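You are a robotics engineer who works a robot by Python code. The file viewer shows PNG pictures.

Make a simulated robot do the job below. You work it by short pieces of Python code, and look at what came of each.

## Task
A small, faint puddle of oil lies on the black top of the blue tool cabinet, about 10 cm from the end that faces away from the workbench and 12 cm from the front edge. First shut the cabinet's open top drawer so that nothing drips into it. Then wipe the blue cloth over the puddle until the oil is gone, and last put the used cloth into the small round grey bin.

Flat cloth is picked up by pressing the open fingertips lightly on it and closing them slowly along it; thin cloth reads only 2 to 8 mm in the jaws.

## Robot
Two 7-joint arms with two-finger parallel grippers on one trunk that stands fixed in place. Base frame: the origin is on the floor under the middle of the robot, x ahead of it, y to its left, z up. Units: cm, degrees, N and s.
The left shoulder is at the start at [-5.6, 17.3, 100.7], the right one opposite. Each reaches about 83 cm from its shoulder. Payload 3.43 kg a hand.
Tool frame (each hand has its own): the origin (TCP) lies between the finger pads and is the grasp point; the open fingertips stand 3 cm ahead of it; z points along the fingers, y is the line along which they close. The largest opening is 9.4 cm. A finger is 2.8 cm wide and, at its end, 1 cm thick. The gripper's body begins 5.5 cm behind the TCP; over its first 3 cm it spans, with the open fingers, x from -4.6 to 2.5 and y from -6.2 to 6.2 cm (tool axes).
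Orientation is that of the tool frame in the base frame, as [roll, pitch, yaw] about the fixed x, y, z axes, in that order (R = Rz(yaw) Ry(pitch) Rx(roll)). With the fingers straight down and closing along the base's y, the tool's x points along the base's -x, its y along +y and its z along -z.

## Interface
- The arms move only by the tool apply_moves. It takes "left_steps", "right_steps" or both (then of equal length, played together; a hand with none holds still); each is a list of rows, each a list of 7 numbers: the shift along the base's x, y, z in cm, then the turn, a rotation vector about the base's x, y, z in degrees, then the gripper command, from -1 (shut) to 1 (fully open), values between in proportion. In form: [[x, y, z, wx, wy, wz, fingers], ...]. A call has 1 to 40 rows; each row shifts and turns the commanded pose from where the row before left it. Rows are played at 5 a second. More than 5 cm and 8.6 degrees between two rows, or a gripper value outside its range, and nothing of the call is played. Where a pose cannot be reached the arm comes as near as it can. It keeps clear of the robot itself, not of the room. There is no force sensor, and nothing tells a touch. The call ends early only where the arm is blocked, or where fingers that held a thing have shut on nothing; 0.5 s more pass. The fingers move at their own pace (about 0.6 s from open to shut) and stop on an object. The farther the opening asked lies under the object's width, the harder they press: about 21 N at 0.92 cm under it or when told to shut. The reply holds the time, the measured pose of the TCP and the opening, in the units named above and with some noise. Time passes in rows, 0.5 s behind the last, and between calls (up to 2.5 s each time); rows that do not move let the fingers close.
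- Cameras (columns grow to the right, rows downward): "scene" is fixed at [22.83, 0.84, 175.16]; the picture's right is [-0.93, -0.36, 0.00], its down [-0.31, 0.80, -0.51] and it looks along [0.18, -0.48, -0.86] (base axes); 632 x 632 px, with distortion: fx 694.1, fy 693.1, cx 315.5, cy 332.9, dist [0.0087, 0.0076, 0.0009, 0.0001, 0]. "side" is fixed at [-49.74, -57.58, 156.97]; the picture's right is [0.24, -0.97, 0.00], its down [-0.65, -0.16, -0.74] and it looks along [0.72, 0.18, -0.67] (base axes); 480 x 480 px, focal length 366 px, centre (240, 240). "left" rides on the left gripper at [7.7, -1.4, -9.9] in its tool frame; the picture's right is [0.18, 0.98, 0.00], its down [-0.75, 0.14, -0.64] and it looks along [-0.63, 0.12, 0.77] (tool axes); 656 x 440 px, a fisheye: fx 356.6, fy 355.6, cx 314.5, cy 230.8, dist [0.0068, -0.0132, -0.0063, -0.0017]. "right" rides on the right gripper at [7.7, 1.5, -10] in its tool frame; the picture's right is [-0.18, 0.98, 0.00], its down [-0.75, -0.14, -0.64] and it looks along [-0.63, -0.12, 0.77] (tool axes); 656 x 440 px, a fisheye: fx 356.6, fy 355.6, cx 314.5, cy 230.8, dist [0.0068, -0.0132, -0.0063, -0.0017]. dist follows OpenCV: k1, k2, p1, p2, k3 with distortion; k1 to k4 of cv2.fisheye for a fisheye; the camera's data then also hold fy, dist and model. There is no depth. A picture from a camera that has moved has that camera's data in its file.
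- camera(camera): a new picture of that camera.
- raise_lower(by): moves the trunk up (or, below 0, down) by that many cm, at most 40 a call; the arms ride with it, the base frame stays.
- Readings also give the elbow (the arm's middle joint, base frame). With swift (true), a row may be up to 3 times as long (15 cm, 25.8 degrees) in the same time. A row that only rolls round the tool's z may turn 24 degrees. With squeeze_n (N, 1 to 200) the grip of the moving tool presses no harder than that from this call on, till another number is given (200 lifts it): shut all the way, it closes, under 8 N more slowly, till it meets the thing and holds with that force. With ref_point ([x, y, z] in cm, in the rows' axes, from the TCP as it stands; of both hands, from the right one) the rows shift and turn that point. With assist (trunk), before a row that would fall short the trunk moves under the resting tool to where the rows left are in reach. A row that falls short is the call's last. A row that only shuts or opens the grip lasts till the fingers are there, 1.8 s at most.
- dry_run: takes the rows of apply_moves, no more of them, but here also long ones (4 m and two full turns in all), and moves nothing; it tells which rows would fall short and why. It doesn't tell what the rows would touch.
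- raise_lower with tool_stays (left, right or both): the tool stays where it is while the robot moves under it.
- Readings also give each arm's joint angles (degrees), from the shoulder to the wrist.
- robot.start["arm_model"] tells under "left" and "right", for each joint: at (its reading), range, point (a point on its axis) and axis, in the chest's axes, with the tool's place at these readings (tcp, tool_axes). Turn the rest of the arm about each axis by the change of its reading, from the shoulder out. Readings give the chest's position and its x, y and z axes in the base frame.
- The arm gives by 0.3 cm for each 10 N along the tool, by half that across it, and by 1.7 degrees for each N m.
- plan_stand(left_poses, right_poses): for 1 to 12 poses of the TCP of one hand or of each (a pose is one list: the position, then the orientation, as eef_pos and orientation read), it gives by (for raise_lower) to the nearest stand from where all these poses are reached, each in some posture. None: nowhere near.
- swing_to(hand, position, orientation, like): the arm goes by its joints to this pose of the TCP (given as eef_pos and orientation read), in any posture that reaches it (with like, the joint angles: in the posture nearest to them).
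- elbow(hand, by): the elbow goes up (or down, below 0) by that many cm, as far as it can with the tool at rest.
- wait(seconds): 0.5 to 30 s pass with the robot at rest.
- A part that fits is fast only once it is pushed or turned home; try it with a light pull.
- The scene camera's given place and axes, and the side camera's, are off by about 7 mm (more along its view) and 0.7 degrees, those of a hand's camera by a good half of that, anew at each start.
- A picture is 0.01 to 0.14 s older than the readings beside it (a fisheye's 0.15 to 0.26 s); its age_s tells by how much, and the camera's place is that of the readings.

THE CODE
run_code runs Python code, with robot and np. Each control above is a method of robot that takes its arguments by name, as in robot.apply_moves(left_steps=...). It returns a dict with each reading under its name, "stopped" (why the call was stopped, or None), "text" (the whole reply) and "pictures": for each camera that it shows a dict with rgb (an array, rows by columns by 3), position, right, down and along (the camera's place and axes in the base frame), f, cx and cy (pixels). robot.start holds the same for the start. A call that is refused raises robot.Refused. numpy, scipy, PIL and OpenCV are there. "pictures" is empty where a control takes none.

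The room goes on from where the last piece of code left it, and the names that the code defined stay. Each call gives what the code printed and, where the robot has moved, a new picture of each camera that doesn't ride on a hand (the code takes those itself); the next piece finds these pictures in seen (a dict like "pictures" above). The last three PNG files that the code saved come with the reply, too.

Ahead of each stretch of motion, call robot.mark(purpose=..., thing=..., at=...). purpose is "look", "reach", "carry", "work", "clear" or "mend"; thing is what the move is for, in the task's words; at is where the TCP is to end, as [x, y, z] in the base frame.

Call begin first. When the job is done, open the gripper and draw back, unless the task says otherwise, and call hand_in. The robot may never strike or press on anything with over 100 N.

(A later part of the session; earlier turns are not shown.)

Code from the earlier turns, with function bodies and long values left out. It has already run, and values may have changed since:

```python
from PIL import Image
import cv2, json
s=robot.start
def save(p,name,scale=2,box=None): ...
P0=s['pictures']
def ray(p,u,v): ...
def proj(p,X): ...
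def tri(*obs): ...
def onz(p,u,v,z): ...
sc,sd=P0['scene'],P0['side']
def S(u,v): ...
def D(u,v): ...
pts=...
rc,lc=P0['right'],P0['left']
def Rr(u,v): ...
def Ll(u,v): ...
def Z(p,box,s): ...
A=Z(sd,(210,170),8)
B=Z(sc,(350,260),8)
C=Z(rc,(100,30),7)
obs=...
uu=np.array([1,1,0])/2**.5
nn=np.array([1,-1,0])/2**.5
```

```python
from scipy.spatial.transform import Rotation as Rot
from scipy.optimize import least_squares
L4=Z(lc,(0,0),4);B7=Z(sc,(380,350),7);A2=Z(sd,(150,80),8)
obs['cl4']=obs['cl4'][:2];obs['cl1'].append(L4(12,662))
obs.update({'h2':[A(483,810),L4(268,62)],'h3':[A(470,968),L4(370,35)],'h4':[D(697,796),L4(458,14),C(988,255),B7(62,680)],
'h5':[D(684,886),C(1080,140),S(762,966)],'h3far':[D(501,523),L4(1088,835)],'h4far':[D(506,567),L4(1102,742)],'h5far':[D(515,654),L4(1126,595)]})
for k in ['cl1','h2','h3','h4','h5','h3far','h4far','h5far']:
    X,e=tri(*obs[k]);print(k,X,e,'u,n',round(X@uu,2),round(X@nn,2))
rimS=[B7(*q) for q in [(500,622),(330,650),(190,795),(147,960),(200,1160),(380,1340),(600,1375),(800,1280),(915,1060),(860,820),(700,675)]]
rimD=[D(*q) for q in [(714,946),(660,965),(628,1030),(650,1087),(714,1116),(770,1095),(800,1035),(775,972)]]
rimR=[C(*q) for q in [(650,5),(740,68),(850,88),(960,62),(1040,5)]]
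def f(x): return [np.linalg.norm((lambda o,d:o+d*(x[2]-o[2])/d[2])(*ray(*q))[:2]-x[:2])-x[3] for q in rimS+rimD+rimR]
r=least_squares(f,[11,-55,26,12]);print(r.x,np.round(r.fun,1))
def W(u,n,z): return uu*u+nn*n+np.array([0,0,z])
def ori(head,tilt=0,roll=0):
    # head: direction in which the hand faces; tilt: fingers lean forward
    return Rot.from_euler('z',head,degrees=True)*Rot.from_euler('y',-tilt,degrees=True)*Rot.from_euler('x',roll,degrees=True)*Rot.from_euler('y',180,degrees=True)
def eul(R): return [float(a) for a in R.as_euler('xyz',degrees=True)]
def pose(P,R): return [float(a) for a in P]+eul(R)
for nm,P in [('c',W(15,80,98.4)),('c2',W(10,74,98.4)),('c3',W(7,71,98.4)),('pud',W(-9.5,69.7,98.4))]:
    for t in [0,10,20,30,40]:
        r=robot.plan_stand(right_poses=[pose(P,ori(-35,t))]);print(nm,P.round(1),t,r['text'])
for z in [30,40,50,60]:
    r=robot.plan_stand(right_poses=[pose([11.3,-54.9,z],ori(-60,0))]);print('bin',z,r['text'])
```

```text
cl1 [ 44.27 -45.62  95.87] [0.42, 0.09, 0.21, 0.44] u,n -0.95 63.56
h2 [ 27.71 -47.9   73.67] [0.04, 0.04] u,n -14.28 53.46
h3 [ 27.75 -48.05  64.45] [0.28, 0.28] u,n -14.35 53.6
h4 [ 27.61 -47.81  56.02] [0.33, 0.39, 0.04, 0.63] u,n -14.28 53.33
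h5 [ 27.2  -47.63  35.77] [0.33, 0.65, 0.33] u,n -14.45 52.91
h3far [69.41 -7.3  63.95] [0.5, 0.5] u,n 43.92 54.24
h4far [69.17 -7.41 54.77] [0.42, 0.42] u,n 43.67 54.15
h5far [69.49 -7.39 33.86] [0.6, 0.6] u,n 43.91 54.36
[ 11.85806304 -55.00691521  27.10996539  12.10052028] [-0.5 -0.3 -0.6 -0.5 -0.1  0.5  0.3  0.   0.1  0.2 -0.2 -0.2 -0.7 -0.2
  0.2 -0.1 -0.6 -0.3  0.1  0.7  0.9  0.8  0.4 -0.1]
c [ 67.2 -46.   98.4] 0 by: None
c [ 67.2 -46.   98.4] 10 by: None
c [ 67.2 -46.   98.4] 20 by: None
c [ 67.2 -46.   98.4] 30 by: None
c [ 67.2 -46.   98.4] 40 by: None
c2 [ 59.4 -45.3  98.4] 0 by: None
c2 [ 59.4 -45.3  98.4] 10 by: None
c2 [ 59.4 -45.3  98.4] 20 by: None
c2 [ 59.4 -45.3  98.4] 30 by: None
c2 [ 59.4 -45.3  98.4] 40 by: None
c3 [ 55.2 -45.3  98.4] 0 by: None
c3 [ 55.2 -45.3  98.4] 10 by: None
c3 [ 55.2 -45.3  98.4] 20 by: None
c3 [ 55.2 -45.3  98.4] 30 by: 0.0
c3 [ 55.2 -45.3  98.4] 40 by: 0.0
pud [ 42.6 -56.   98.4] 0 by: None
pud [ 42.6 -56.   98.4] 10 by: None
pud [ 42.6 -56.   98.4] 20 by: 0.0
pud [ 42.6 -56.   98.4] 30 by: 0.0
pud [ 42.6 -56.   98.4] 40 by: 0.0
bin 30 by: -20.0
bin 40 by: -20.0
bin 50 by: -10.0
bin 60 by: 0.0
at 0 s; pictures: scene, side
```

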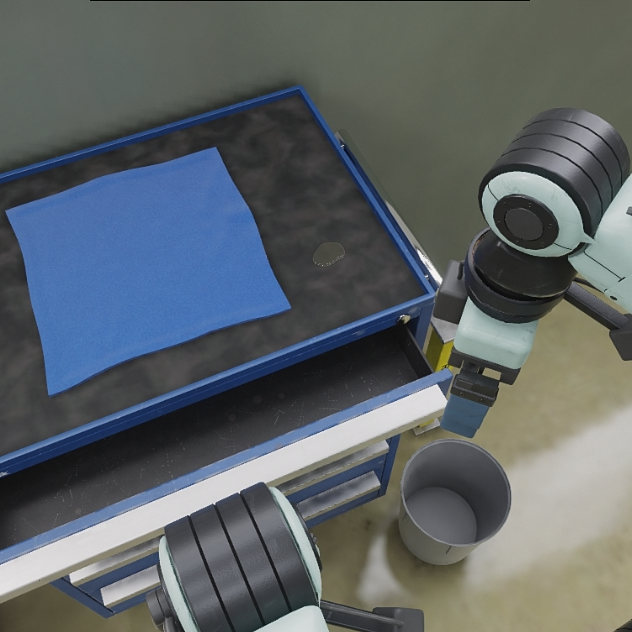

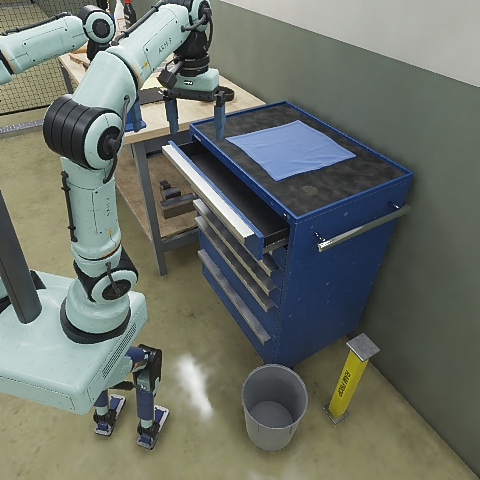

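```python
AM=s['arm_model']['right']
def fk(q,st=s,am=AM,allp=False):
    R=np.eye(3);t=np.zeros(3);ps=[]
    for i in range(7):
        a=np.array(am['axis'][i]);a/=np.linalg.norm(a);p=np.array(am['point'][i])
        ps.append(R@p+t)
        Ri=Rot.from_rotvec(a*np.radians(q[i]-am['at'][i])).as_matrix()
        t=R@(p-Ri@p)+t;R=R@Ri
    CA=np.array(st['chest axes']).T;cp=np.array(st['chest position'])
    P=CA@(R@np.array(am['tcp'])+t)+cp;Rt=CA@R@np.array(am['tool_axes']).T
    if allp: return [CA@p+cp for p in ps]+[P]
    return P,Rt
q0=np.array(s['right_joint angles'])
print(fk(q0)); ps=fk(q0,allp=True);print(np.round(ps,1))
for e in [2,10,15,20,30,40]:
    q=q0.copy();q[3]=e;p=fk(q,allp=True);print(e,np.linalg.norm(p[5]-p[1]),np.linalg.norm(p[7]-p[5]))
SH=ps[1];LW=np.linalg.norm(ps[7]-ps[5])
def wd(P,R): return np.linalg.norm(P-R.apply([0,0,LW])-SH)
for (u,n) in [(4.5,66.5),(5,68),(6,69),(7,71),(10,74),(-9.5,69.7),(-14,70),(-9.5,74)]:
    tip=W(u,n,95.4)
    print(u,n,tip.round(1),[(t,round(wd(tip-ori(-32,t).apply([0,0,3]),ori(-32,t)),1)) for t in (0,10,15,20,25,30,35,40)])
```

```text
(array([ 20.56986309, -30.00230572, 123.78714355]), array([[-9.99953768e-01, -3.70612013e-04,  3.26157400e-04],
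       [-4.31151469e-04,  9.99998878e-01,  2.07125497e-03],
       [-3.28040980e-04,  2.04627876e-03, -9.99951916e-01]]))
[[ -7.6 -11.9  86. ]
 [ -5.5 -17.4 100.7]
 [ -6.7 -18.7 110.2]
 [ -6.1 -22.6 132.7]
 [  1.7 -25.2 138.7]
 [ 20.6 -30.  144.3]
 [ 20.6 -30.  137.3]
 [ 20.6 -30.  123.8]]
2 62.11343561402617 20.504010401269635
10 62.38225857977183 20.50399725515417
15 62.39620098836573 20.50398916052843
20 62.29155361719914 20.503981331254458
30 61.72751624443449 20.50396696992044
40 60.694459263785184 20.50395500224529
4.5 66.5 [ 50.2 -43.8  95.4] [(0, np.float64(64.3)), (10, np.float64(60.4)), (15, np.float64(58.3)), (20, np.float64(56.3)), (25, np.float64(54.3)), (30, np.float64(52.3)), (35, np.float64(50.3)), (40, np.float64(48.4))]
5 68 [ 51.6 -44.5  95.4] [(0, np.float64(65.9)), (10, np.float64(61.9)), (15, np.float64(59.8)), (20, np.float64(57.8)), (25, np.float64(55.8)), (30, np.float64(53.8)), (35, np.float64(51.8)), (40, np.float64(50.0))]
6 69 [ 53.  -44.5  95.4] [(0, np.float64(67.1)), (10, np.float64(63.1)), (15, np.float64(61.1)), (20, np.float64(59.0)), (25, np.float64(57.0)), (30, np.float64(55.0)), (35, np.float64(53.1)), (40, np.float64(51.2))]
7 71 [ 55.2 -45.3  95.4] [(0, np.float64(69.2)), (10, np.float64(65.2)), (15, np.float64(63.2)), (20, np.float64(61.2)), (25, np.float64(59.2)), (30, np.float64(57.2)), (35, np.float64(55.2)), (40, np.float64(53.4))]
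10 74 [ 59.4 -45.3  95.4] [(0, np.float64(73.0)), (10, np.float64(69.0)), (15, np.float64(67.0)), (20, np.float64(64.9)), (25, np.float64(62.9)), (30, np.float64(61.0)), (35, np.float64(59.1)), (40, np.float64(57.2))]
-9.5 69.7 [ 42.6 -56.   95.4] [(0, np.float64(64.3)), (10, np.float64(60.4)), (15, np.float64(58.3)), (20, np.float64(56.3)), (25, np.float64(54.3)), (30, np.float64(52.3)), (35, np.float64(50.3)), (40, np.float64(48.4))]
-14 70 [ 39.6 -59.4  95.4] [(0, np.float64(64.3)), (10, np.float64(60.4)), (15, np.float64(58.4)), (20, np.float64(56.4)), (25, np.float64(54.4)), (30, np.float64(52.4)), (35, np.float64(50.5)), (40, np.float64(48.6))]
-9.5 74 [ 45.6 -59.   95.4] [(0, np.float64(68.4)), (10, np.float64(64.5)), (15, np.float64(62.4)), (20, np.float64(60.4)), (25, np.float64(58.4)), (30, np.float64(56.4)), (35, np.float64(54.4)), (40, np.float64(52.6))]
at 0 s; pictures: none, as the robot has not moved
```

```python
from scipy.interpolate import CubicSpline, PchipInterpolator
cur={'P':np.array(s['right_eef_pos'],float),'R':Rot.from_euler('xyz',s['right_orientation'],degrees=True),'g':1.0}
def bez(ctrl,N,ease='both'):
    ctrl=np.array(ctrl,float);tt=np.linspace(0,1,400)
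    from math import comb
    n=len(ctrl)-1
    C=sum(comb(n,i)*((1-tt)**(n-i)*tt**i)[:,None]*ctrl[i] for i in range(n+1))
    L=np.r_[0,np.cumsum(np.linalg.norm(np.diff(C,axis=0),axis=1))]
    x=np.linspace(0,1,N+1)[1:]
    e={'both':0.8*(3*x**2-2*x**3)+0.2*x,'none':x,'out':0.8*np.sin(x*np.pi/2)+0.2*x,'in':0.8*(1-np.cos(x*np.pi/2))+0.2*x}[ease]
    return np.stack([np.interp(e*L[-1],L,C[:,k]) for k in range(3)],1),e
def seg(start,ctrl,N,R=None,g=None,ease='both'):
    P,R0,g0=start
    pts,e=bez([P]+list(ctrl),N,ease)
    rv=((R if R is not None else R0)*R0.inv()).as_rotvec()
    g=g0 if g is None else g
    return [(p,Rot.from_rotvec(rv*a)*R0,g0+(g-g0)*a) for p,a in zip(pts,e)]
def now(): return (cur['P'].copy(),cur['R'],cur['g'])
def rows(path,start=None):
    P,R,g=start or now();out=[]
    for p,r,g in path:
        out.append([float(a) for a in list(p-P)+list((r*R.inv()).as_rotvec(degrees=True))+[np.clip(g,-1,1)]]);P,R=p,r
    return out
def unz(P): P=np.array(P);return np.round([P@uu,P@nn,P[2]],2)
def go(path,**kw):
    global last
    last=r=robot.apply_moves(right_steps=rows(path),**kw)
    cur.update(P=path[-1][0].copy(),R=path[-1][1],g=path[-1][2])
    print(r['text']);print('stopped',r['stopped'],'cmd unz',unz(cur['P']),'meas',unz(r['right_eef_pos']),'rot err',(Rot.from_euler('xyz',r['right_orientation'],degrees=True)*cur['R'].inv()).as_rotvec(degrees=True).round(2))
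    return r
R25=ori(-45,25)
p1=seg(now(),[W(-3,36,106),W(2,35.5,94),W(2,39.7,93.3)],13,R25)
p2=seg(p1[-1],[W(2,51.3,93.3)],3)
p3=seg(p2[-1],[W(2,49,103),W(9,62,106),W(9,69,98.6)],6)
p4=seg(p3[-1],[W(-14,69.5,98.6)],4)
p5=seg(p4[-1],[W(-14,62,125)],4)
print(robot.dry_run(right_steps=rows(p1+p2+p3+p4+p5))['text'])
print(np.round(rows(p1),1))
```

```text
every row is in reach
[[ 0.1  0.1 -0.9 -0.3 -0.7 -1.3  1. ]
 [ 0.3  0.2 -1.7 -0.5 -1.2 -2.3  1. ]
 [ 0.4  0.4 -2.3 -0.7 -1.7 -3.2  1. ]
 [ 0.5  0.5 -2.8 -0.9 -2.1 -3.9  1. ]
 [ 0.6  0.5 -3.1 -1.  -2.3 -4.4  1. ]
 [ 0.7  0.6 -3.3 -1.  -2.5 -4.7  1. ]
 [ 0.8  0.6 -3.4 -1.1 -2.5 -4.8  1. ]
 [ 0.9  0.6 -3.3 -1.  -2.5 -4.7  1. ]
 [ 0.9  0.5 -3.1 -1.  -2.3 -4.4  1. ]
 [ 1.   0.3 -2.7 -0.9 -2.1 -3.9  1. ]
 [ 1.1 -0.  -2.1 -0.7 -1.7 -3.2  1. ]
 [ 1.1 -0.5 -1.3 -0.5 -1.2 -2.3  1. ]
 [ 0.7 -0.6 -0.3 -0.3 -0.7 -1.3  1. ]]
at 0 s; pictures: scene, side
```

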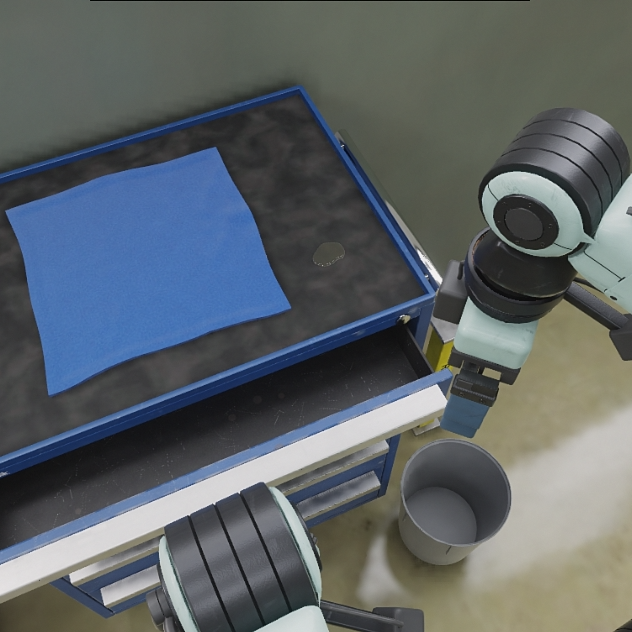

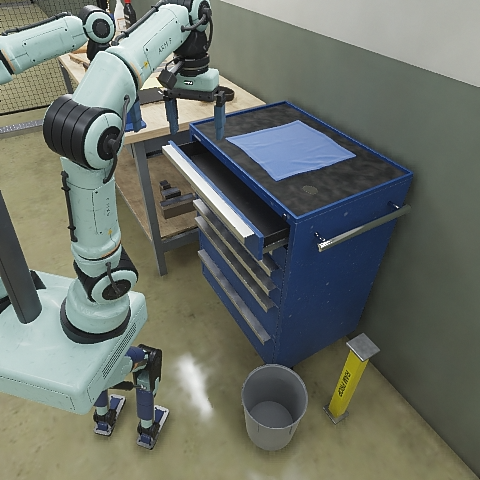

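```python
robot.mark(purpose='reach',thing='top drawer',at=[float(a) for a in p1[-1][0]])
go(p1)
def cam(n): return robot.camera(camera=n)['pictures'][n]
rc1=cam('right');save(rc1,'a.png',2)
```

```text
time_s: 3.2
left_eef_pos: [29.29, -5.33, 118.42]
left_orientation: [179.9, 0.1, -180.0]
left_width: 9.39
left_joint angles: [-59.9, 25.1, -14.7, 63.6, -13.7, 100.7, 43.1]
left_elbow: [8.06, 13.56, 130.19]
right_eef_pos: [29.57, -26.73, 93.18]
right_orientation: [-180.0, 24.8, 135.1]
right_width: 9.41
right_joint angles: [89.2, -25.9, 79.3, 133.0, -20.5, 21.7, 54.8]
right_elbow: [2.29, -14.44, 131.77]
right joints allow a turn about the tool's z of: [200.0, -260.0]
trunk travel left (down, up): [-28.3, 5.2]
chest position: [-8.5, -0.02, 101.12]
chest axes: [[0.9902, 0.0, -0.1399], [0.0, 1.0, 0.0], [0.1399, 0.0, 0.9902]]
stopped None cmd unz [ 2.  39.7 93.3] meas [ 2.01 39.81 93.18] rot err [0.14 0.14 0.1 ]
at 3 s; pictures: scene, side, a.png
```

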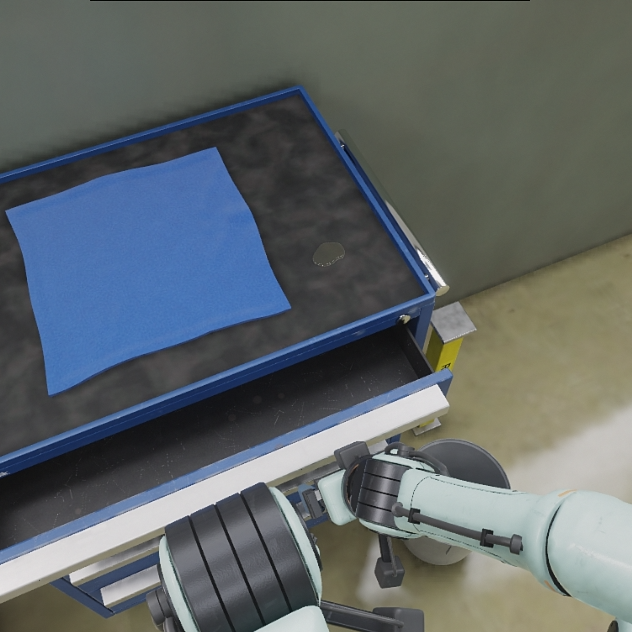

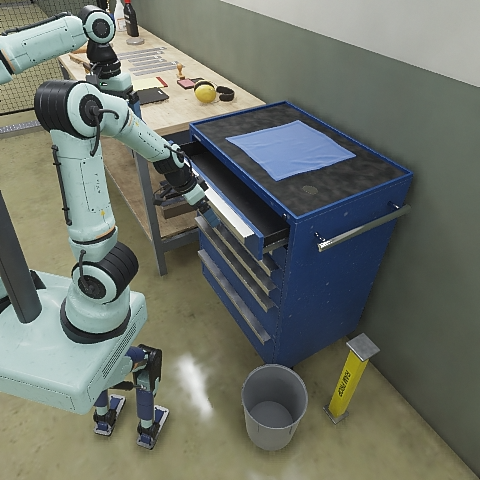

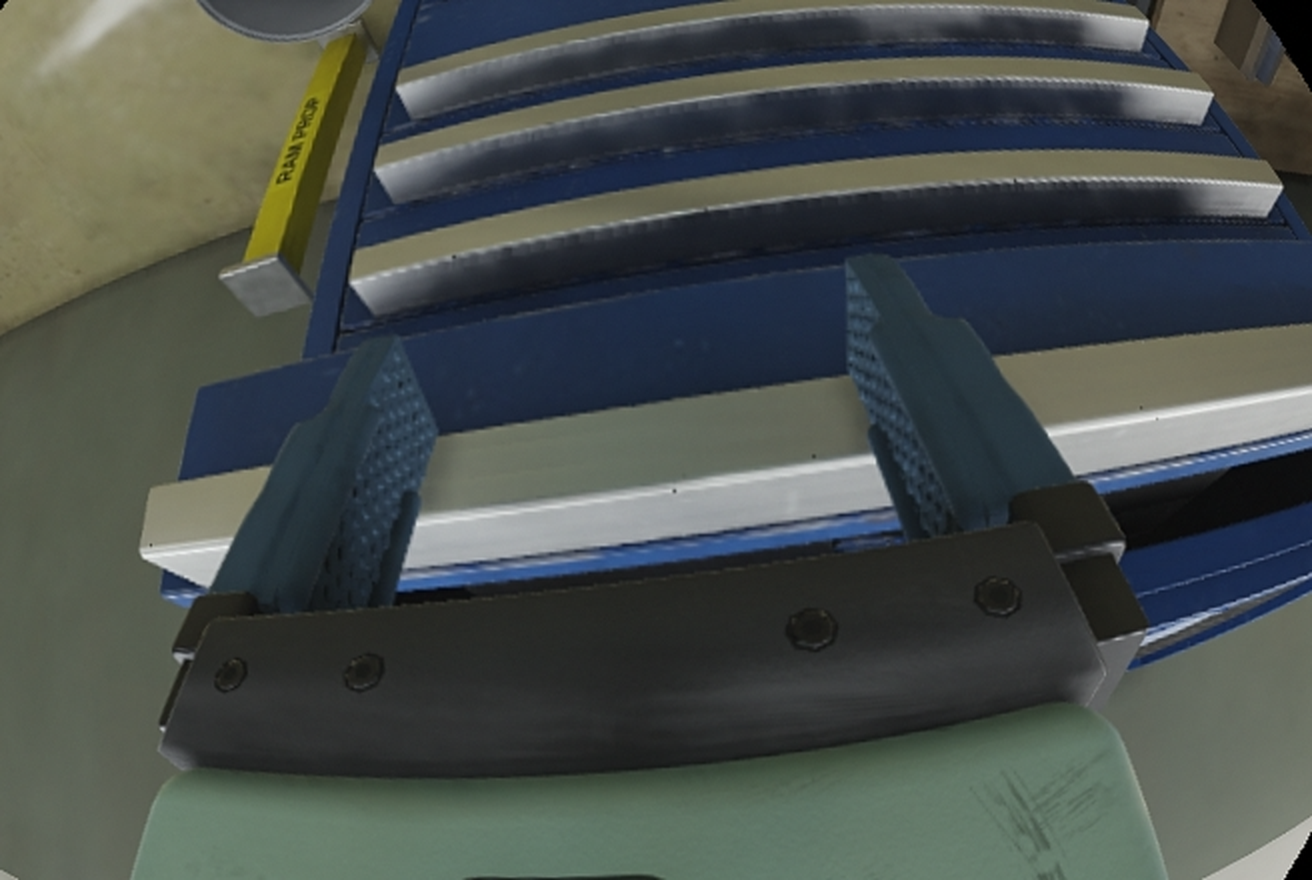

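```python
R1=Z(rc1,(0,0),2)
obs['h_out']=obs['h_out'][:2]+[R1(139,550)];obs['h_outlow'].append(R1(149,488));obs['drawer_low'].append(R1(198,387))
obs['h2'].append(R1(349,283));obs['h3'].append(R1(374,169));obs['h4'].append(R1(395,88));obs['h3far'].append(R1(1212,94));obs['h4far'].append(R1(1149,21))
for k in ['h_out','h_outlow','drawer_low','h2','h3','h4','h3far','h4far']:
    X,e=tri(*obs[k]);print(k,X,e,unz(X))
def overlay(p,lines,name,scale=2):
    im=cv2.resize(np.ascontiguousarray(p['rgb']),None,fx=scale,fy=scale,interpolation=cv2.INTER_CUBIC)
    for a,b in lines:
        q=(proj(p,np.linspace(a,b,30))+.5)*scale-.5
        cv2.polylines(im,[q.round().astype(np.int32)],False,(255,0,0),1)
    Image.fromarray(im).save(name)
Pm=np.array(last['right_eef_pos'])
overlay(rc1,[(W(-14.4,43.7,z),W(43.3,44,z)) for z in (92.48,89.86)]+[(Pm+R25.apply([1.4,y,3]),Pm+R25.apply([-1.4,y,3])) for y in (-4.7,4.7)],'a.png')
```

```text
h_out [ 20.82 -41.13  92.25] [0.07, 0.11, 0.06] [-14.36  43.81  92.25]
h_outlow [ 20.76 -41.07  90.09] [0.12, 0.12, 0.08] [-14.36  43.72  90.09]
drawer_low [ 21.52 -45.27  83.72] [0.14, 0.12, 0.03] [-16.79  47.23  83.72]
h2 [ 27.75 -47.93  73.78] [0.15, 0.06, 0.2] [-14.27  53.51  73.78]
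h3 [ 27.82 -48.06  64.4 ] [0.3, 0.26, 0.08] [-14.31  53.66  64.4 ]
h4 [ 27.68 -47.82  55.86] [0.34, 0.37, 0.09, 0.65, 0.21] [-14.24  53.39  55.86]
h3far [69.28 -7.21 64.14] [0.49, 0.55, 0.25] [43.89 54.09 64.14]
h4far [69.08 -7.23 54.92] [0.38, 0.55, 0.39] [43.73 53.96 54.92]
at 3 s; pictures: a.png
```

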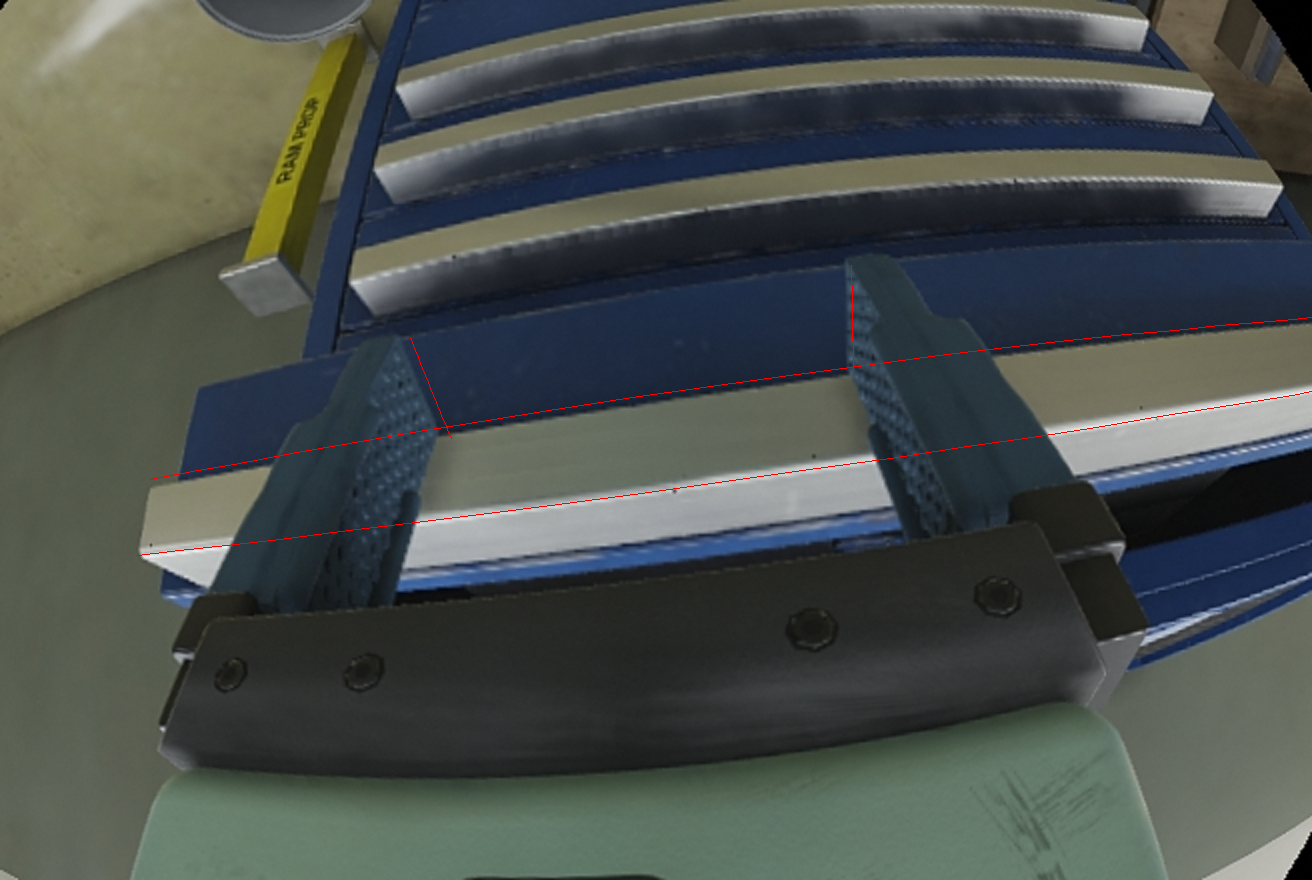

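```python
p2=seg(now(),[W(2,51.3,93.3)],14)
robot.mark(purpose='work',thing='top drawer',at=[float(a) for a in p2[-1][0]])
go(p2)
rc2=cam('right');save(rc2,'a.png',2)
sc2=cam('scene');sd2=cam('side')
save(sd2,'b.png',8,(210,170,350,310));save(sc2,'c.png',8,(350,260,490,400))
```

```text
time_s: 6.4
left_eef_pos: [29.17, -5.17, 118.5]
left_orientation: [179.9, 0.2, -180.0]
left_width: 9.39
left_joint angles: [-59.9, 25.1, -14.7, 63.6, -13.7, 100.7, 43.1]
left_elbow: [8.06, 13.56, 130.19]
right_eef_pos: [37.48, -34.86, 93.34]
right_orientation: [-179.8, 24.5, 135.2]
right_width: 9.41
right_joint angles: [127.7, -20.8, 107.0, 112.3, -17.8, 26.5, 42.1]
right_elbow: [8.87, -20.24, 129.55]
right joints allow a turn about the tool's z of: [190.0, -220.0]
trunk travel left (down, up): [-28.3, 5.2]
chest position: [-8.71, 0.07, 101.11]
chest axes: [[0.9903, -0.0001, -0.1393], [0.0, 1.0, -0.0005], [0.1393, 0.0005, 0.9903]]
stopped None cmd unz [ 2.  51.3 93.3] meas [ 1.85 51.15 93.34] rot err [0.22 0.48 0.12]
at 6 s; pictures: scene, side, a.png, b.png, c.png
```

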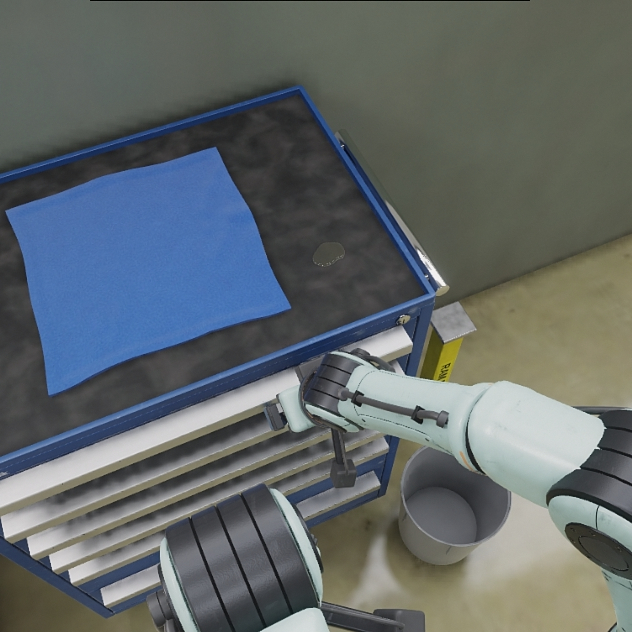

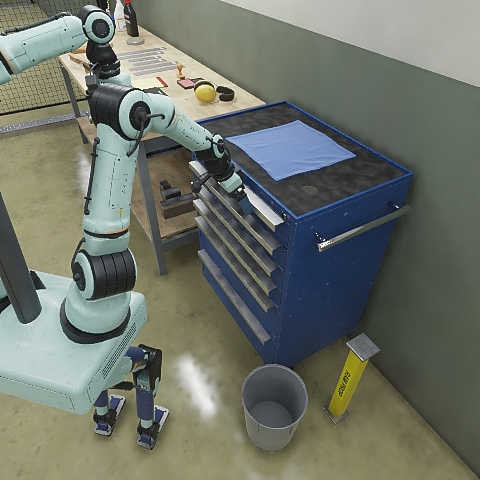

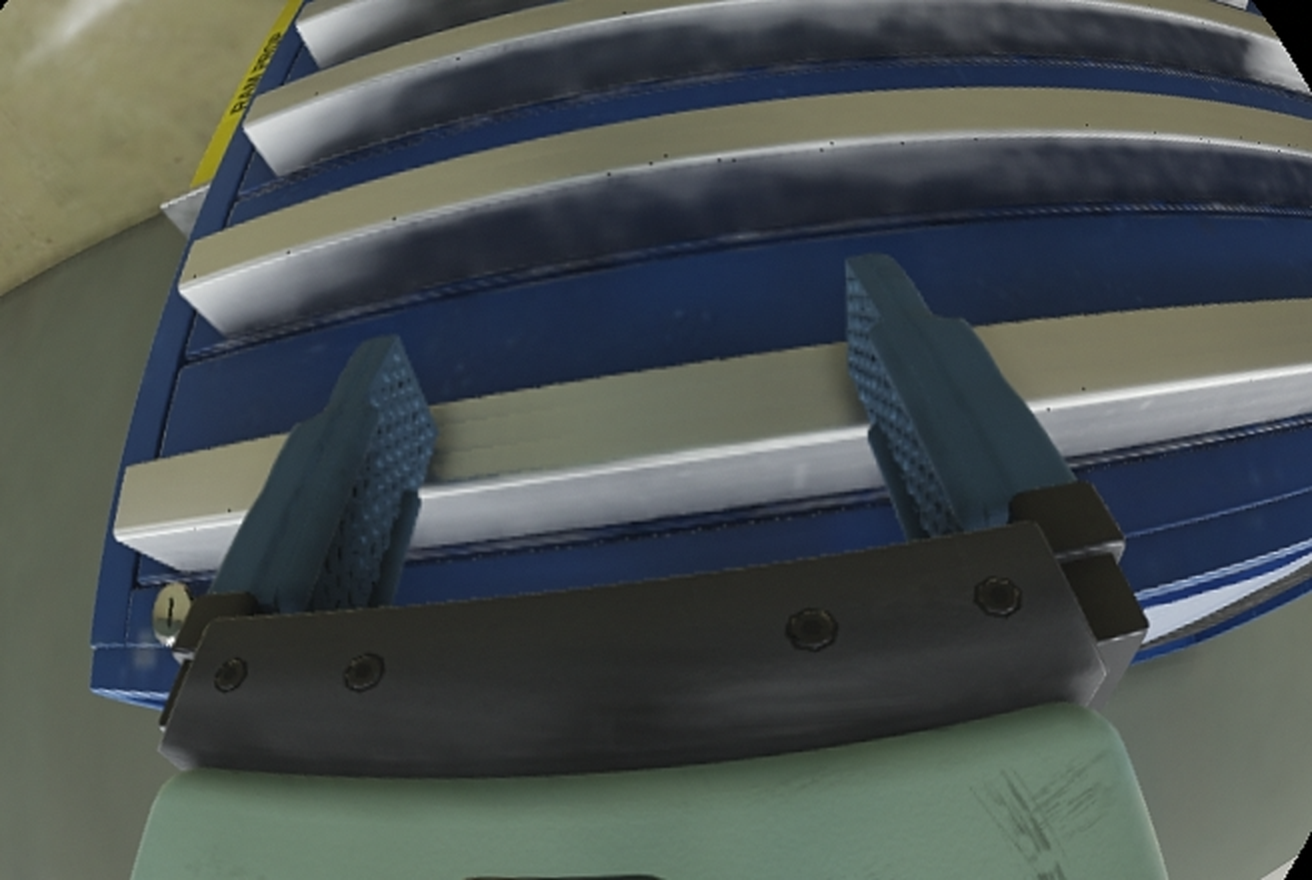

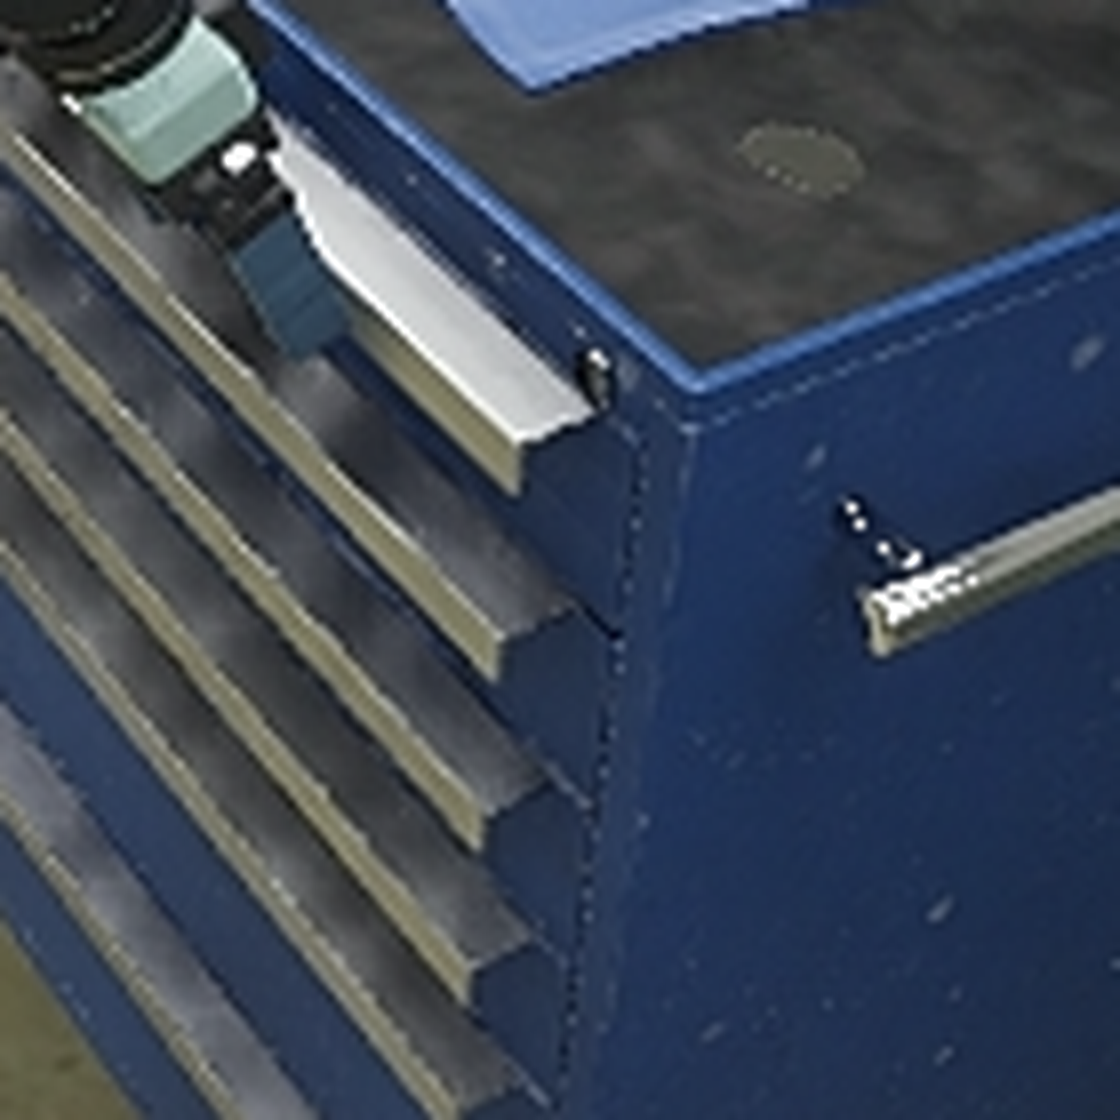

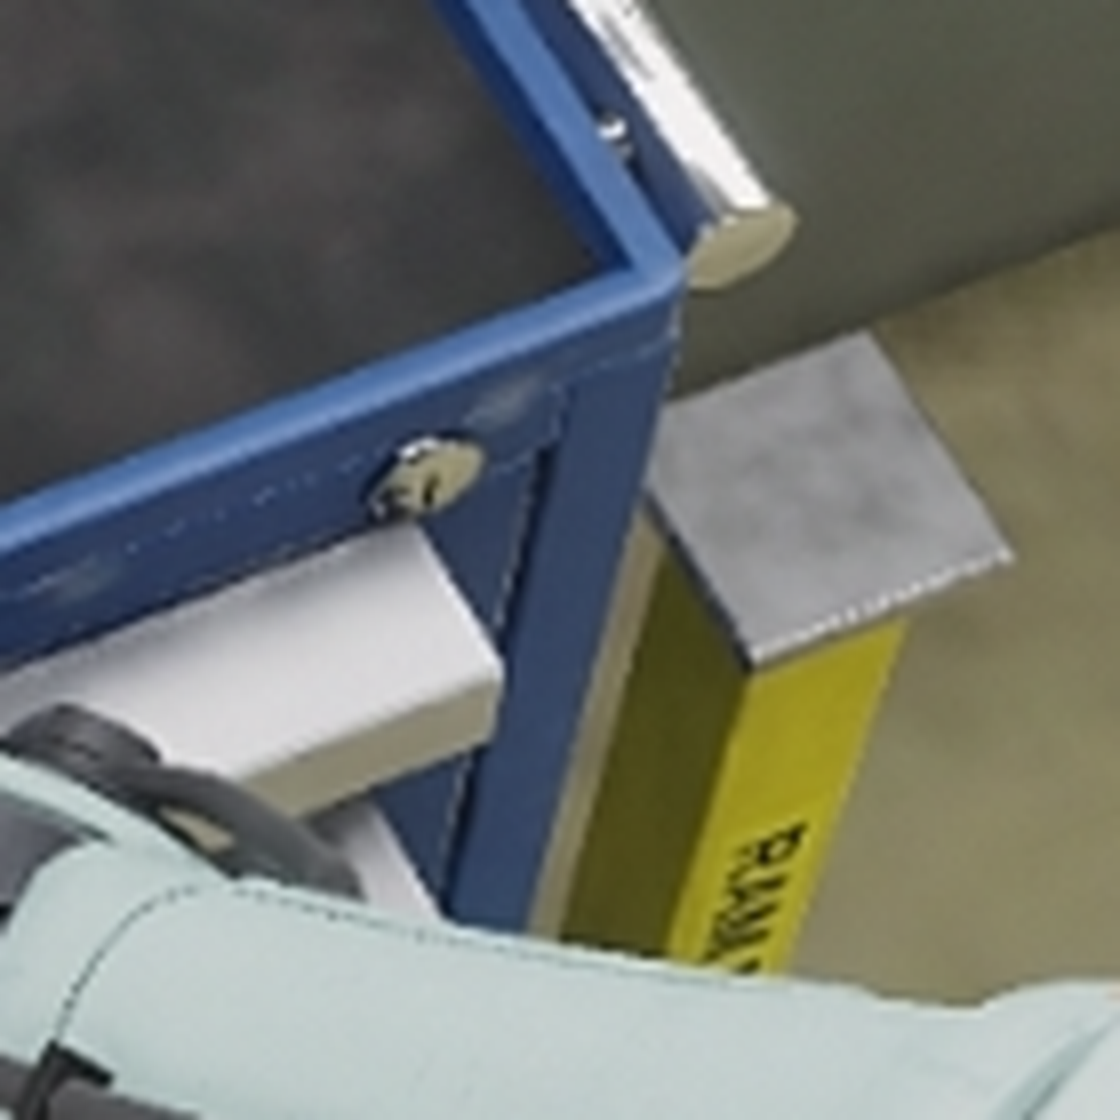

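```python
R2=Z(rc2,(0,0),2)
print('handle now',unz(tri(A(520,445),B(502,668),R2(113,535))[0]),'second',unz(tri(A(500,640),R2(177,290))[0]))
obs['frontcorner'].append(R2(89,692));X,e=tri(*obs['frontcorner']);print(unz(X),e)
def clothmask(p):
    a=p['rgb'].astype(int);return ((a[...,2]-a[...,0]>45)&(a[...,2]>130)).astype(np.uint8)
m=clothmask(sc);cs,_=cv2.findContours(m,cv2.RETR_EXTERNAL,cv2.CHAIN_APPROX_NONE);c=max(cs,key=cv2.contourArea)[:,0]
print([tuple(float(x) for x in unz(onz(sc,*q,95.6))[:2].round(1)) for q in c[::20]])
print('puddle',[unz(onz(*S(*q),95.4)) for q in [(626,517),(690,500),(655,484),(660,531),(640,531),(680,486)]])
for u,n in [(8,69),(8.5,70),(9,70),(9,71)]: print(u,n,wd(W(u,n,98.6),R25),wd(W(u,n,101.5),R25))
p3=seg(now(),[W(2,47,96),W(3,49,110),W(8,64,106),W(8.5,69.5,101.5)],14)
print([unz(p[0]) for p in p3])
print(robot.dry_run(right_steps=rows(p3+seg(p3[-1],[W(8.5,70,98.3)],2)+seg(p3[-1],[W(-14,70,98.3)],5)))['text'])
```

```text
handle now [-14.57  53.67  92.27] second [-14.34  53.7   82.91]
[-19.28  57.19  96.59] [0.31, 0.32, 0.16, 0.35]
[(-1.7, 96.5), (1.6, 96.5), (4.9, 96.4), (8.1, 96.6), (11.2, 97.1), (14.3, 97.3), (17.4, 97.6), (20.6, 97.2), (23.7, 96.8), (26.7, 96.8), (29.7, 96.9), (30.7, 94.0), (30.4, 89.8), (30.4, 85.9), (30.8, 82.3), (31.1, 78.8), (31.0, 75.3), (31.1, 71.9), (31.4, 68.8), (31.9, 65.8), (31.0, 64.0), (28.4, 64.2), (25.6, 64.7), (22.9, 65.1), (20.2, 65.0), (17.6, 64.9), (14.9, 64.6), (12.1, 64.6), (9.3, 64.7), (6.5, 64.5), (3.8, 64.1), (1.0, 63.8), (-1.0, 64.9), (-0.8, 68.6), (-1.0, 72.3), (-1.6, 76.0), (-2.0, 79.8), (-2.0, 84.1), (-1.8, 88.6), (-1.8, 93.1)]
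puddle [array([-7.19, 70.22, 95.4 ]), array([-12.01,  69.74,  95.4 ]), array([-10.32,  72.09,  95.4 ]), array([-8.9 , 68.11, 95.4 ]), array([-7.59, 68.69, 95.4 ]), array([-11.89,  71.18,  95.4 ])]
8 69 59.64987470455591 60.5164108206859
8.5 70 60.72463888719872 61.57605211711366
9 70 60.929608812711194 61.77819725776096
9 71 61.800938372262245 62.63772353814406
[array([ 2.01, 50.7 , 93.81]), array([ 2.08, 49.95, 95.01]), array([ 2.27, 49.55, 96.91]), array([ 2.64, 49.82, 99.24]), array([  3.24,  50.97, 101.59]), array([  4.04,  52.99, 103.52]), array([  4.94,  55.61, 104.71]), array([  5.84,  58.45, 105.14]), array([  6.66,  61.24, 104.98]), array([  7.35,  63.79, 104.41]), array([  7.88,  65.97, 103.6 ]), array([  8.23,  67.69, 102.74]), array([  8.43,  68.88, 101.98]), array([  8.5,  69.5, 101.5])]
right hand would fall short: row 8, 9, 10, 11, 12, 13, 14, 15, 16, 17, 18, 19, 20, 21 (row 8: joint 1 at its end (1 is at the shoulder); short by 1.4 cm and 0.0 degrees; another posture of the arm reaches the last pose; with assist the robot looks for a place from which the rows are in reach)
at 6 s; pictures: scene, side
```

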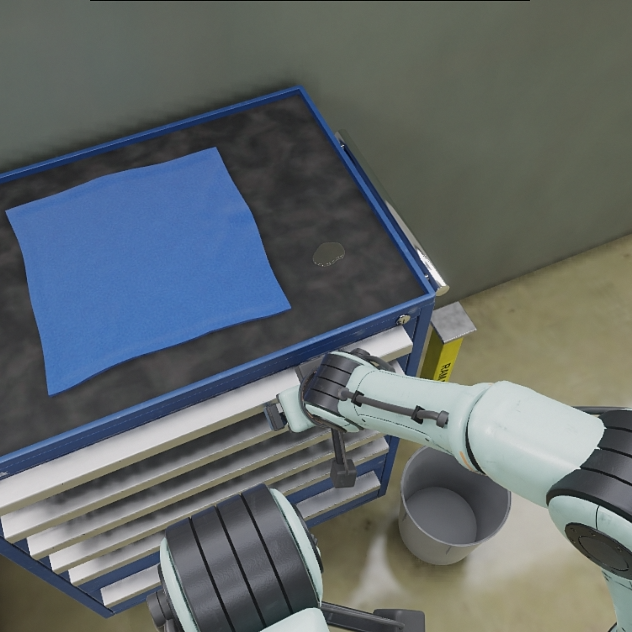

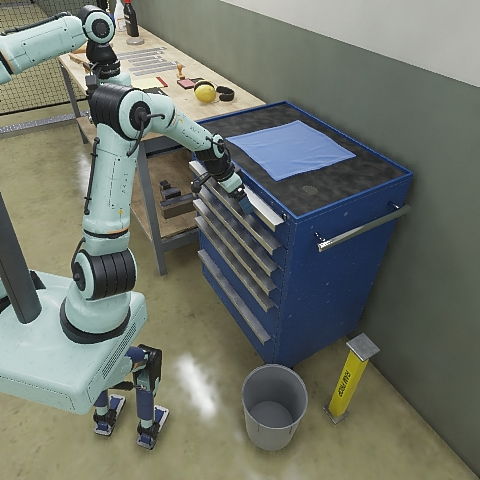

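```python
lo,hi=np.array(AM['range']).T
def ik(P,R,qi,w=0.002,st=s,qref=None):
    qref=qi if qref is None else qref
    def f(q):
        p,r=fk(q,st);return np.r_[p-P,(Rot.from_matrix(r)*R.inv()).as_rotvec()*30,w*(q-qref)]
    r=least_squares(f,np.clip(qi,lo+1.1,hi-1.1),bounds=(lo+1,hi-1));return r.x,np.linalg.norm(r.fun[:6])
qn=np.array(last['right_joint angles'])
Rg=ori(-40,26)
for P in [W(8.5,69.5,98.6),W(8,68,103),W(-9.5,70,98.6)]: print(wd(P,Rg))
qa,e=ik(W(2.5,49.5,104),R25,qn);print('lift',qa.round(0),e)
for qi in [[-30,55,0,45,0,60,0],[0,60,30,45,0,60,0],[-10,70,60,45,-40,60,0],[-50,60,-30,45,20,60,0],[10,70,90,45,-70,60,30]]:
    qb,e=ik(W(8,67.5,104),Rg,np.array(qi,float));print(qb.round(0),round(e,3),'elbow',fk(qb,allp=True)[3].round(0))
    print('   ',[tuple(float(x) for x in unz(fk(qa+(qb-qa)*t)[0]).round(0)) for t in np.linspace(0,1,9)])
# other row paths
for name,ctrl in {'a':[W(2,47,96),W(-6,49,110),W(-6,64,106),W(8,68,103)],'b':[W(2,44,96),W(0,40,116),W(0,60,112),W(8,68,103)]}.items():
    for N in (6,20):
        p=seg(now(),ctrl,N,Rg);print(name,N,robot.dry_run(right_steps=rows(p))['text'])
```

```text
59.67760234869065
59.55421572897617
55.47406626649465
lift [120.   2. 121. 105. -47.  56.  63.] 0.0015783930129093667
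[ -4.  34. -29.  48. -10.  62.  23.] 0.0 elbow [ 18. -26. 121.]
    [(2.0, 50.0, 104.0), (0.0, 53.0, 106.0), (-1.0, 56.0, 106.0), (-2.0, 59.0, 104.0), (-3.0, 62.0, 102.0), (-2.0, 64.0, 99.0), (0.0, 66.0, 98.0), (3.0, 67.0, 100.0), (8.0, 68.0, 104.0)]
[  8.  33.  -3.  48. -29.  65.  31.] 0.001 elbow [ 18. -29. 120.]
    [(2.0, 50.0, 104.0), (1.0, 53.0, 107.0), (-0.0, 56.0, 108.0), (-1.0, 59.0, 107.0), (-1.0, 62.0, 106.0), (-0.0, 64.0, 104.0), (1.0, 66.0, 102.0), (4.0, 67.0, 102.0), (8.0, 68.0, 104.0)]
[ 24.  35.  32.  48. -53.  71.  39.] 0.001 elbow [ 17. -32. 119.]
    [(2.0, 50.0, 104.0), (2.0, 53.0, 108.0), (1.0, 56.0, 110.0), (-0.0, 59.0, 111.0), (-0.0, 62.0, 110.0), (0.0, 64.0, 108.0), (2.0, 66.0, 106.0), (5.0, 67.0, 105.0), (8.0, 68.0, 104.0)]
[-14.  40. -57.  48.  14.  62.  13.] 0.0 elbow [ 20. -23. 120.]
    [(2.0, 50.0, 104.0), (-1.0, 53.0, 105.0), (-3.0, 56.0, 103.0), (-4.0, 59.0, 100.0), (-5.0, 61.0, 96.0), (-4.0, 63.0, 94.0), (-2.0, 65.0, 93.0), (2.0, 67.0, 97.0), (8.0, 68.0, 104.0)]
[ 36.  45.  72.  48. -85.  84.  44.] 0.001 elbow [ 18. -35. 114.]
    [(2.0, 50.0, 104.0), (2.0, 52.0, 109.0), (2.0, 55.0, 113.0), (1.0, 58.0, 115.0), (0.0, 61.0, 115.0), (1.0, 64.0, 113.0), (2.0, 66.0, 111.0), (5.0, 67.0, 107.0), (8.0, 68.0, 104.0)]
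a 6 every row is in reach
a 20 every row is in reach
b 6 every row is in reach
b 20 every row is in reach
at 6 s; pictures: scene, side
```

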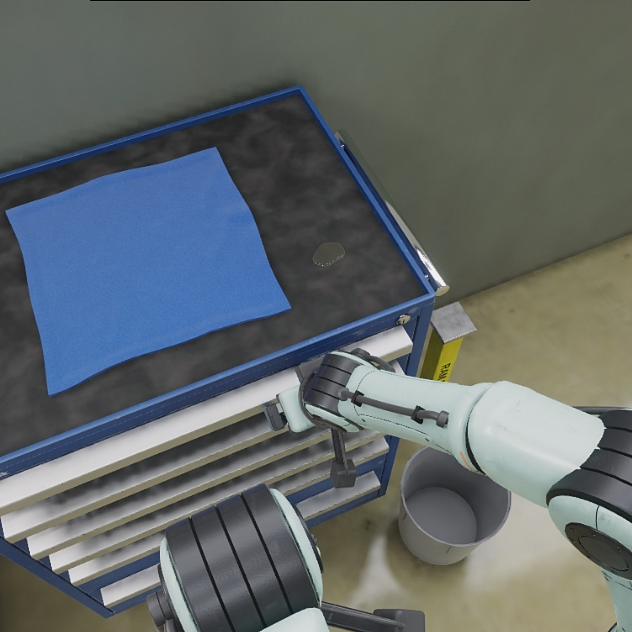

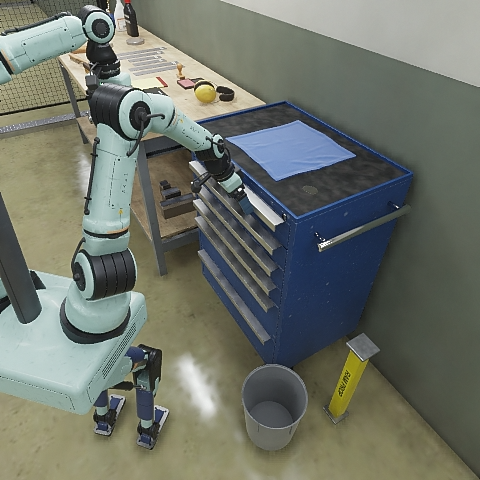

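```python
for b in (2,0,-2,-4,-6):
    for N in (16,20):
        p=seg(now(),[W(2,47,96),W(b,49,110),W(b+1,63,106),W(8.5,69.3,101.5)],N,Rg)
        pp=p+seg(p[-1],[W(8.5,69.7,98.3)],2);pp+=seg(pp[-1],[W(-14,70,98.3)],6)
        print(b,N,robot.dry_run(right_steps=rows(pp))['text'][:150])
```

```text
2 16 right hand would fall short: row 9, 10, 11, 12, 13, 14, 15, 16, 17, 18, 19, 20, 21, 22, 23, 24 (row 9: joint 1 at its end (1 is at the shoulder); shor
2 20 right hand would fall short: row 12, 13, 14, 15, 16, 17, 18, 19, 20, 21, 22, 23, 24, 25, 26, 27, 28 (row 12: joint 1 at its end (1 is at the shoulder)
0 16 right hand would fall short: row 9, 10, 11, 12, 13, 14, 15, 16, 17, 18, 19, 20, 21, 22, 23, 24 (row 9: joint 1 at its end (1 is at the shoulder); shor
0 20 right hand would fall short: row 12, 13, 14, 15, 16, 17, 18, 19, 20, 21, 22, 23, 24, 25, 26, 27, 28 (row 12: joint 1 at its end (1 is at the shoulder)
-2 16 right hand would fall short: row 9, 10, 11, 12, 13, 14, 15, 16, 17, 18, 19, 20, 21, 22, 23, 24 (row 9: joint 1 at its end (1 is at the shoulder); shor
-2 20 right hand would fall short: row 11, 12, 13, 14, 15, 16, 17, 18, 19, 20, 21, 22, 23, 24, 25, 26, 27, 28 (row 11: joint 1 at its end (1 is at the shoul
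-4 16 right hand would fall short: row 9, 10, 11, 12, 13, 14, 15, 16, 17, 18, 19, 20, 21, 22, 23, 24 (row 9: joint 1 at its end (1 is at the shoulder); shor
-4 20 right hand would fall short: row 11, 12, 13, 14, 15, 16, 17, 18, 19, 20, 21, 22, 23, 24, 25, 26, 27, 28 (row 11: joint 1 at its end (1 is at the shoul
-6 16 every row is in reach
-6 20 every row is in reach
at 6 s; pictures: scene, side
```

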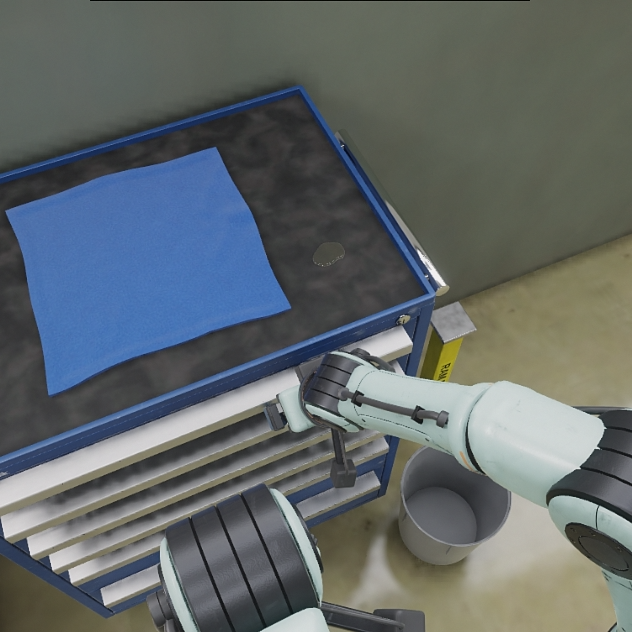

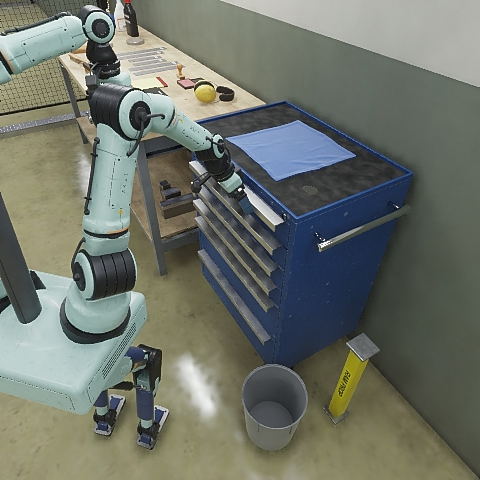

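```python
p3=seg(now(),[W(2,47,96),W(-7.5,49,111),W(-6,63,107),W(8.5,69.3,101.5)],18,Rg)
t=robot.dry_run(right_steps=rows(p3))['text'];print(t)
if t.startswith('every'):
    robot.mark(purpose='reach',thing='blue cloth',at=[float(a) for a in p3[-1][0]])
    go(p3)
    rc3=cam('right');save(rc3,'a.png',2)
```

```text
every row is in reach
time_s: 10.5
left_eef_pos: [29.24, -5.28, 118.4]
left_orientation: [179.9, 0.1, -180.0]
left_width: 9.39
left_joint angles: [-59.9, 25.1, -14.7, 63.4, -13.7, 100.8, 43.1]
left_elbow: [8.04, 13.83, 130.15]
right_eef_pos: [54.94, -43.01, 101.57]
right_orientation: [-179.9, 25.8, 140.1]
right_width: 9.41
right_joint angles: [30.5, 45.1, 56.5, 41.8, -74.8, 77.9, 39.6]
right_elbow: [18.7, -33.74, 114.05]
right joints allow a turn about the tool's z of: [130.0, -210.0]
trunk travel left (down, up): [-28.3, 5.2]
chest position: [-8.66, 0.02, 101.08]
chest axes: [[0.9901, 0.0, -0.1402], [0.0, 1.0, 0.0], [0.1402, 0.0, 0.9901]]
stopped None cmd unz [  8.5  69.3 101.5] meas [  8.44  69.26 101.57] rot err [0.06 0.21 0.06]
at 10 s; pictures: scene, side, a.png
```

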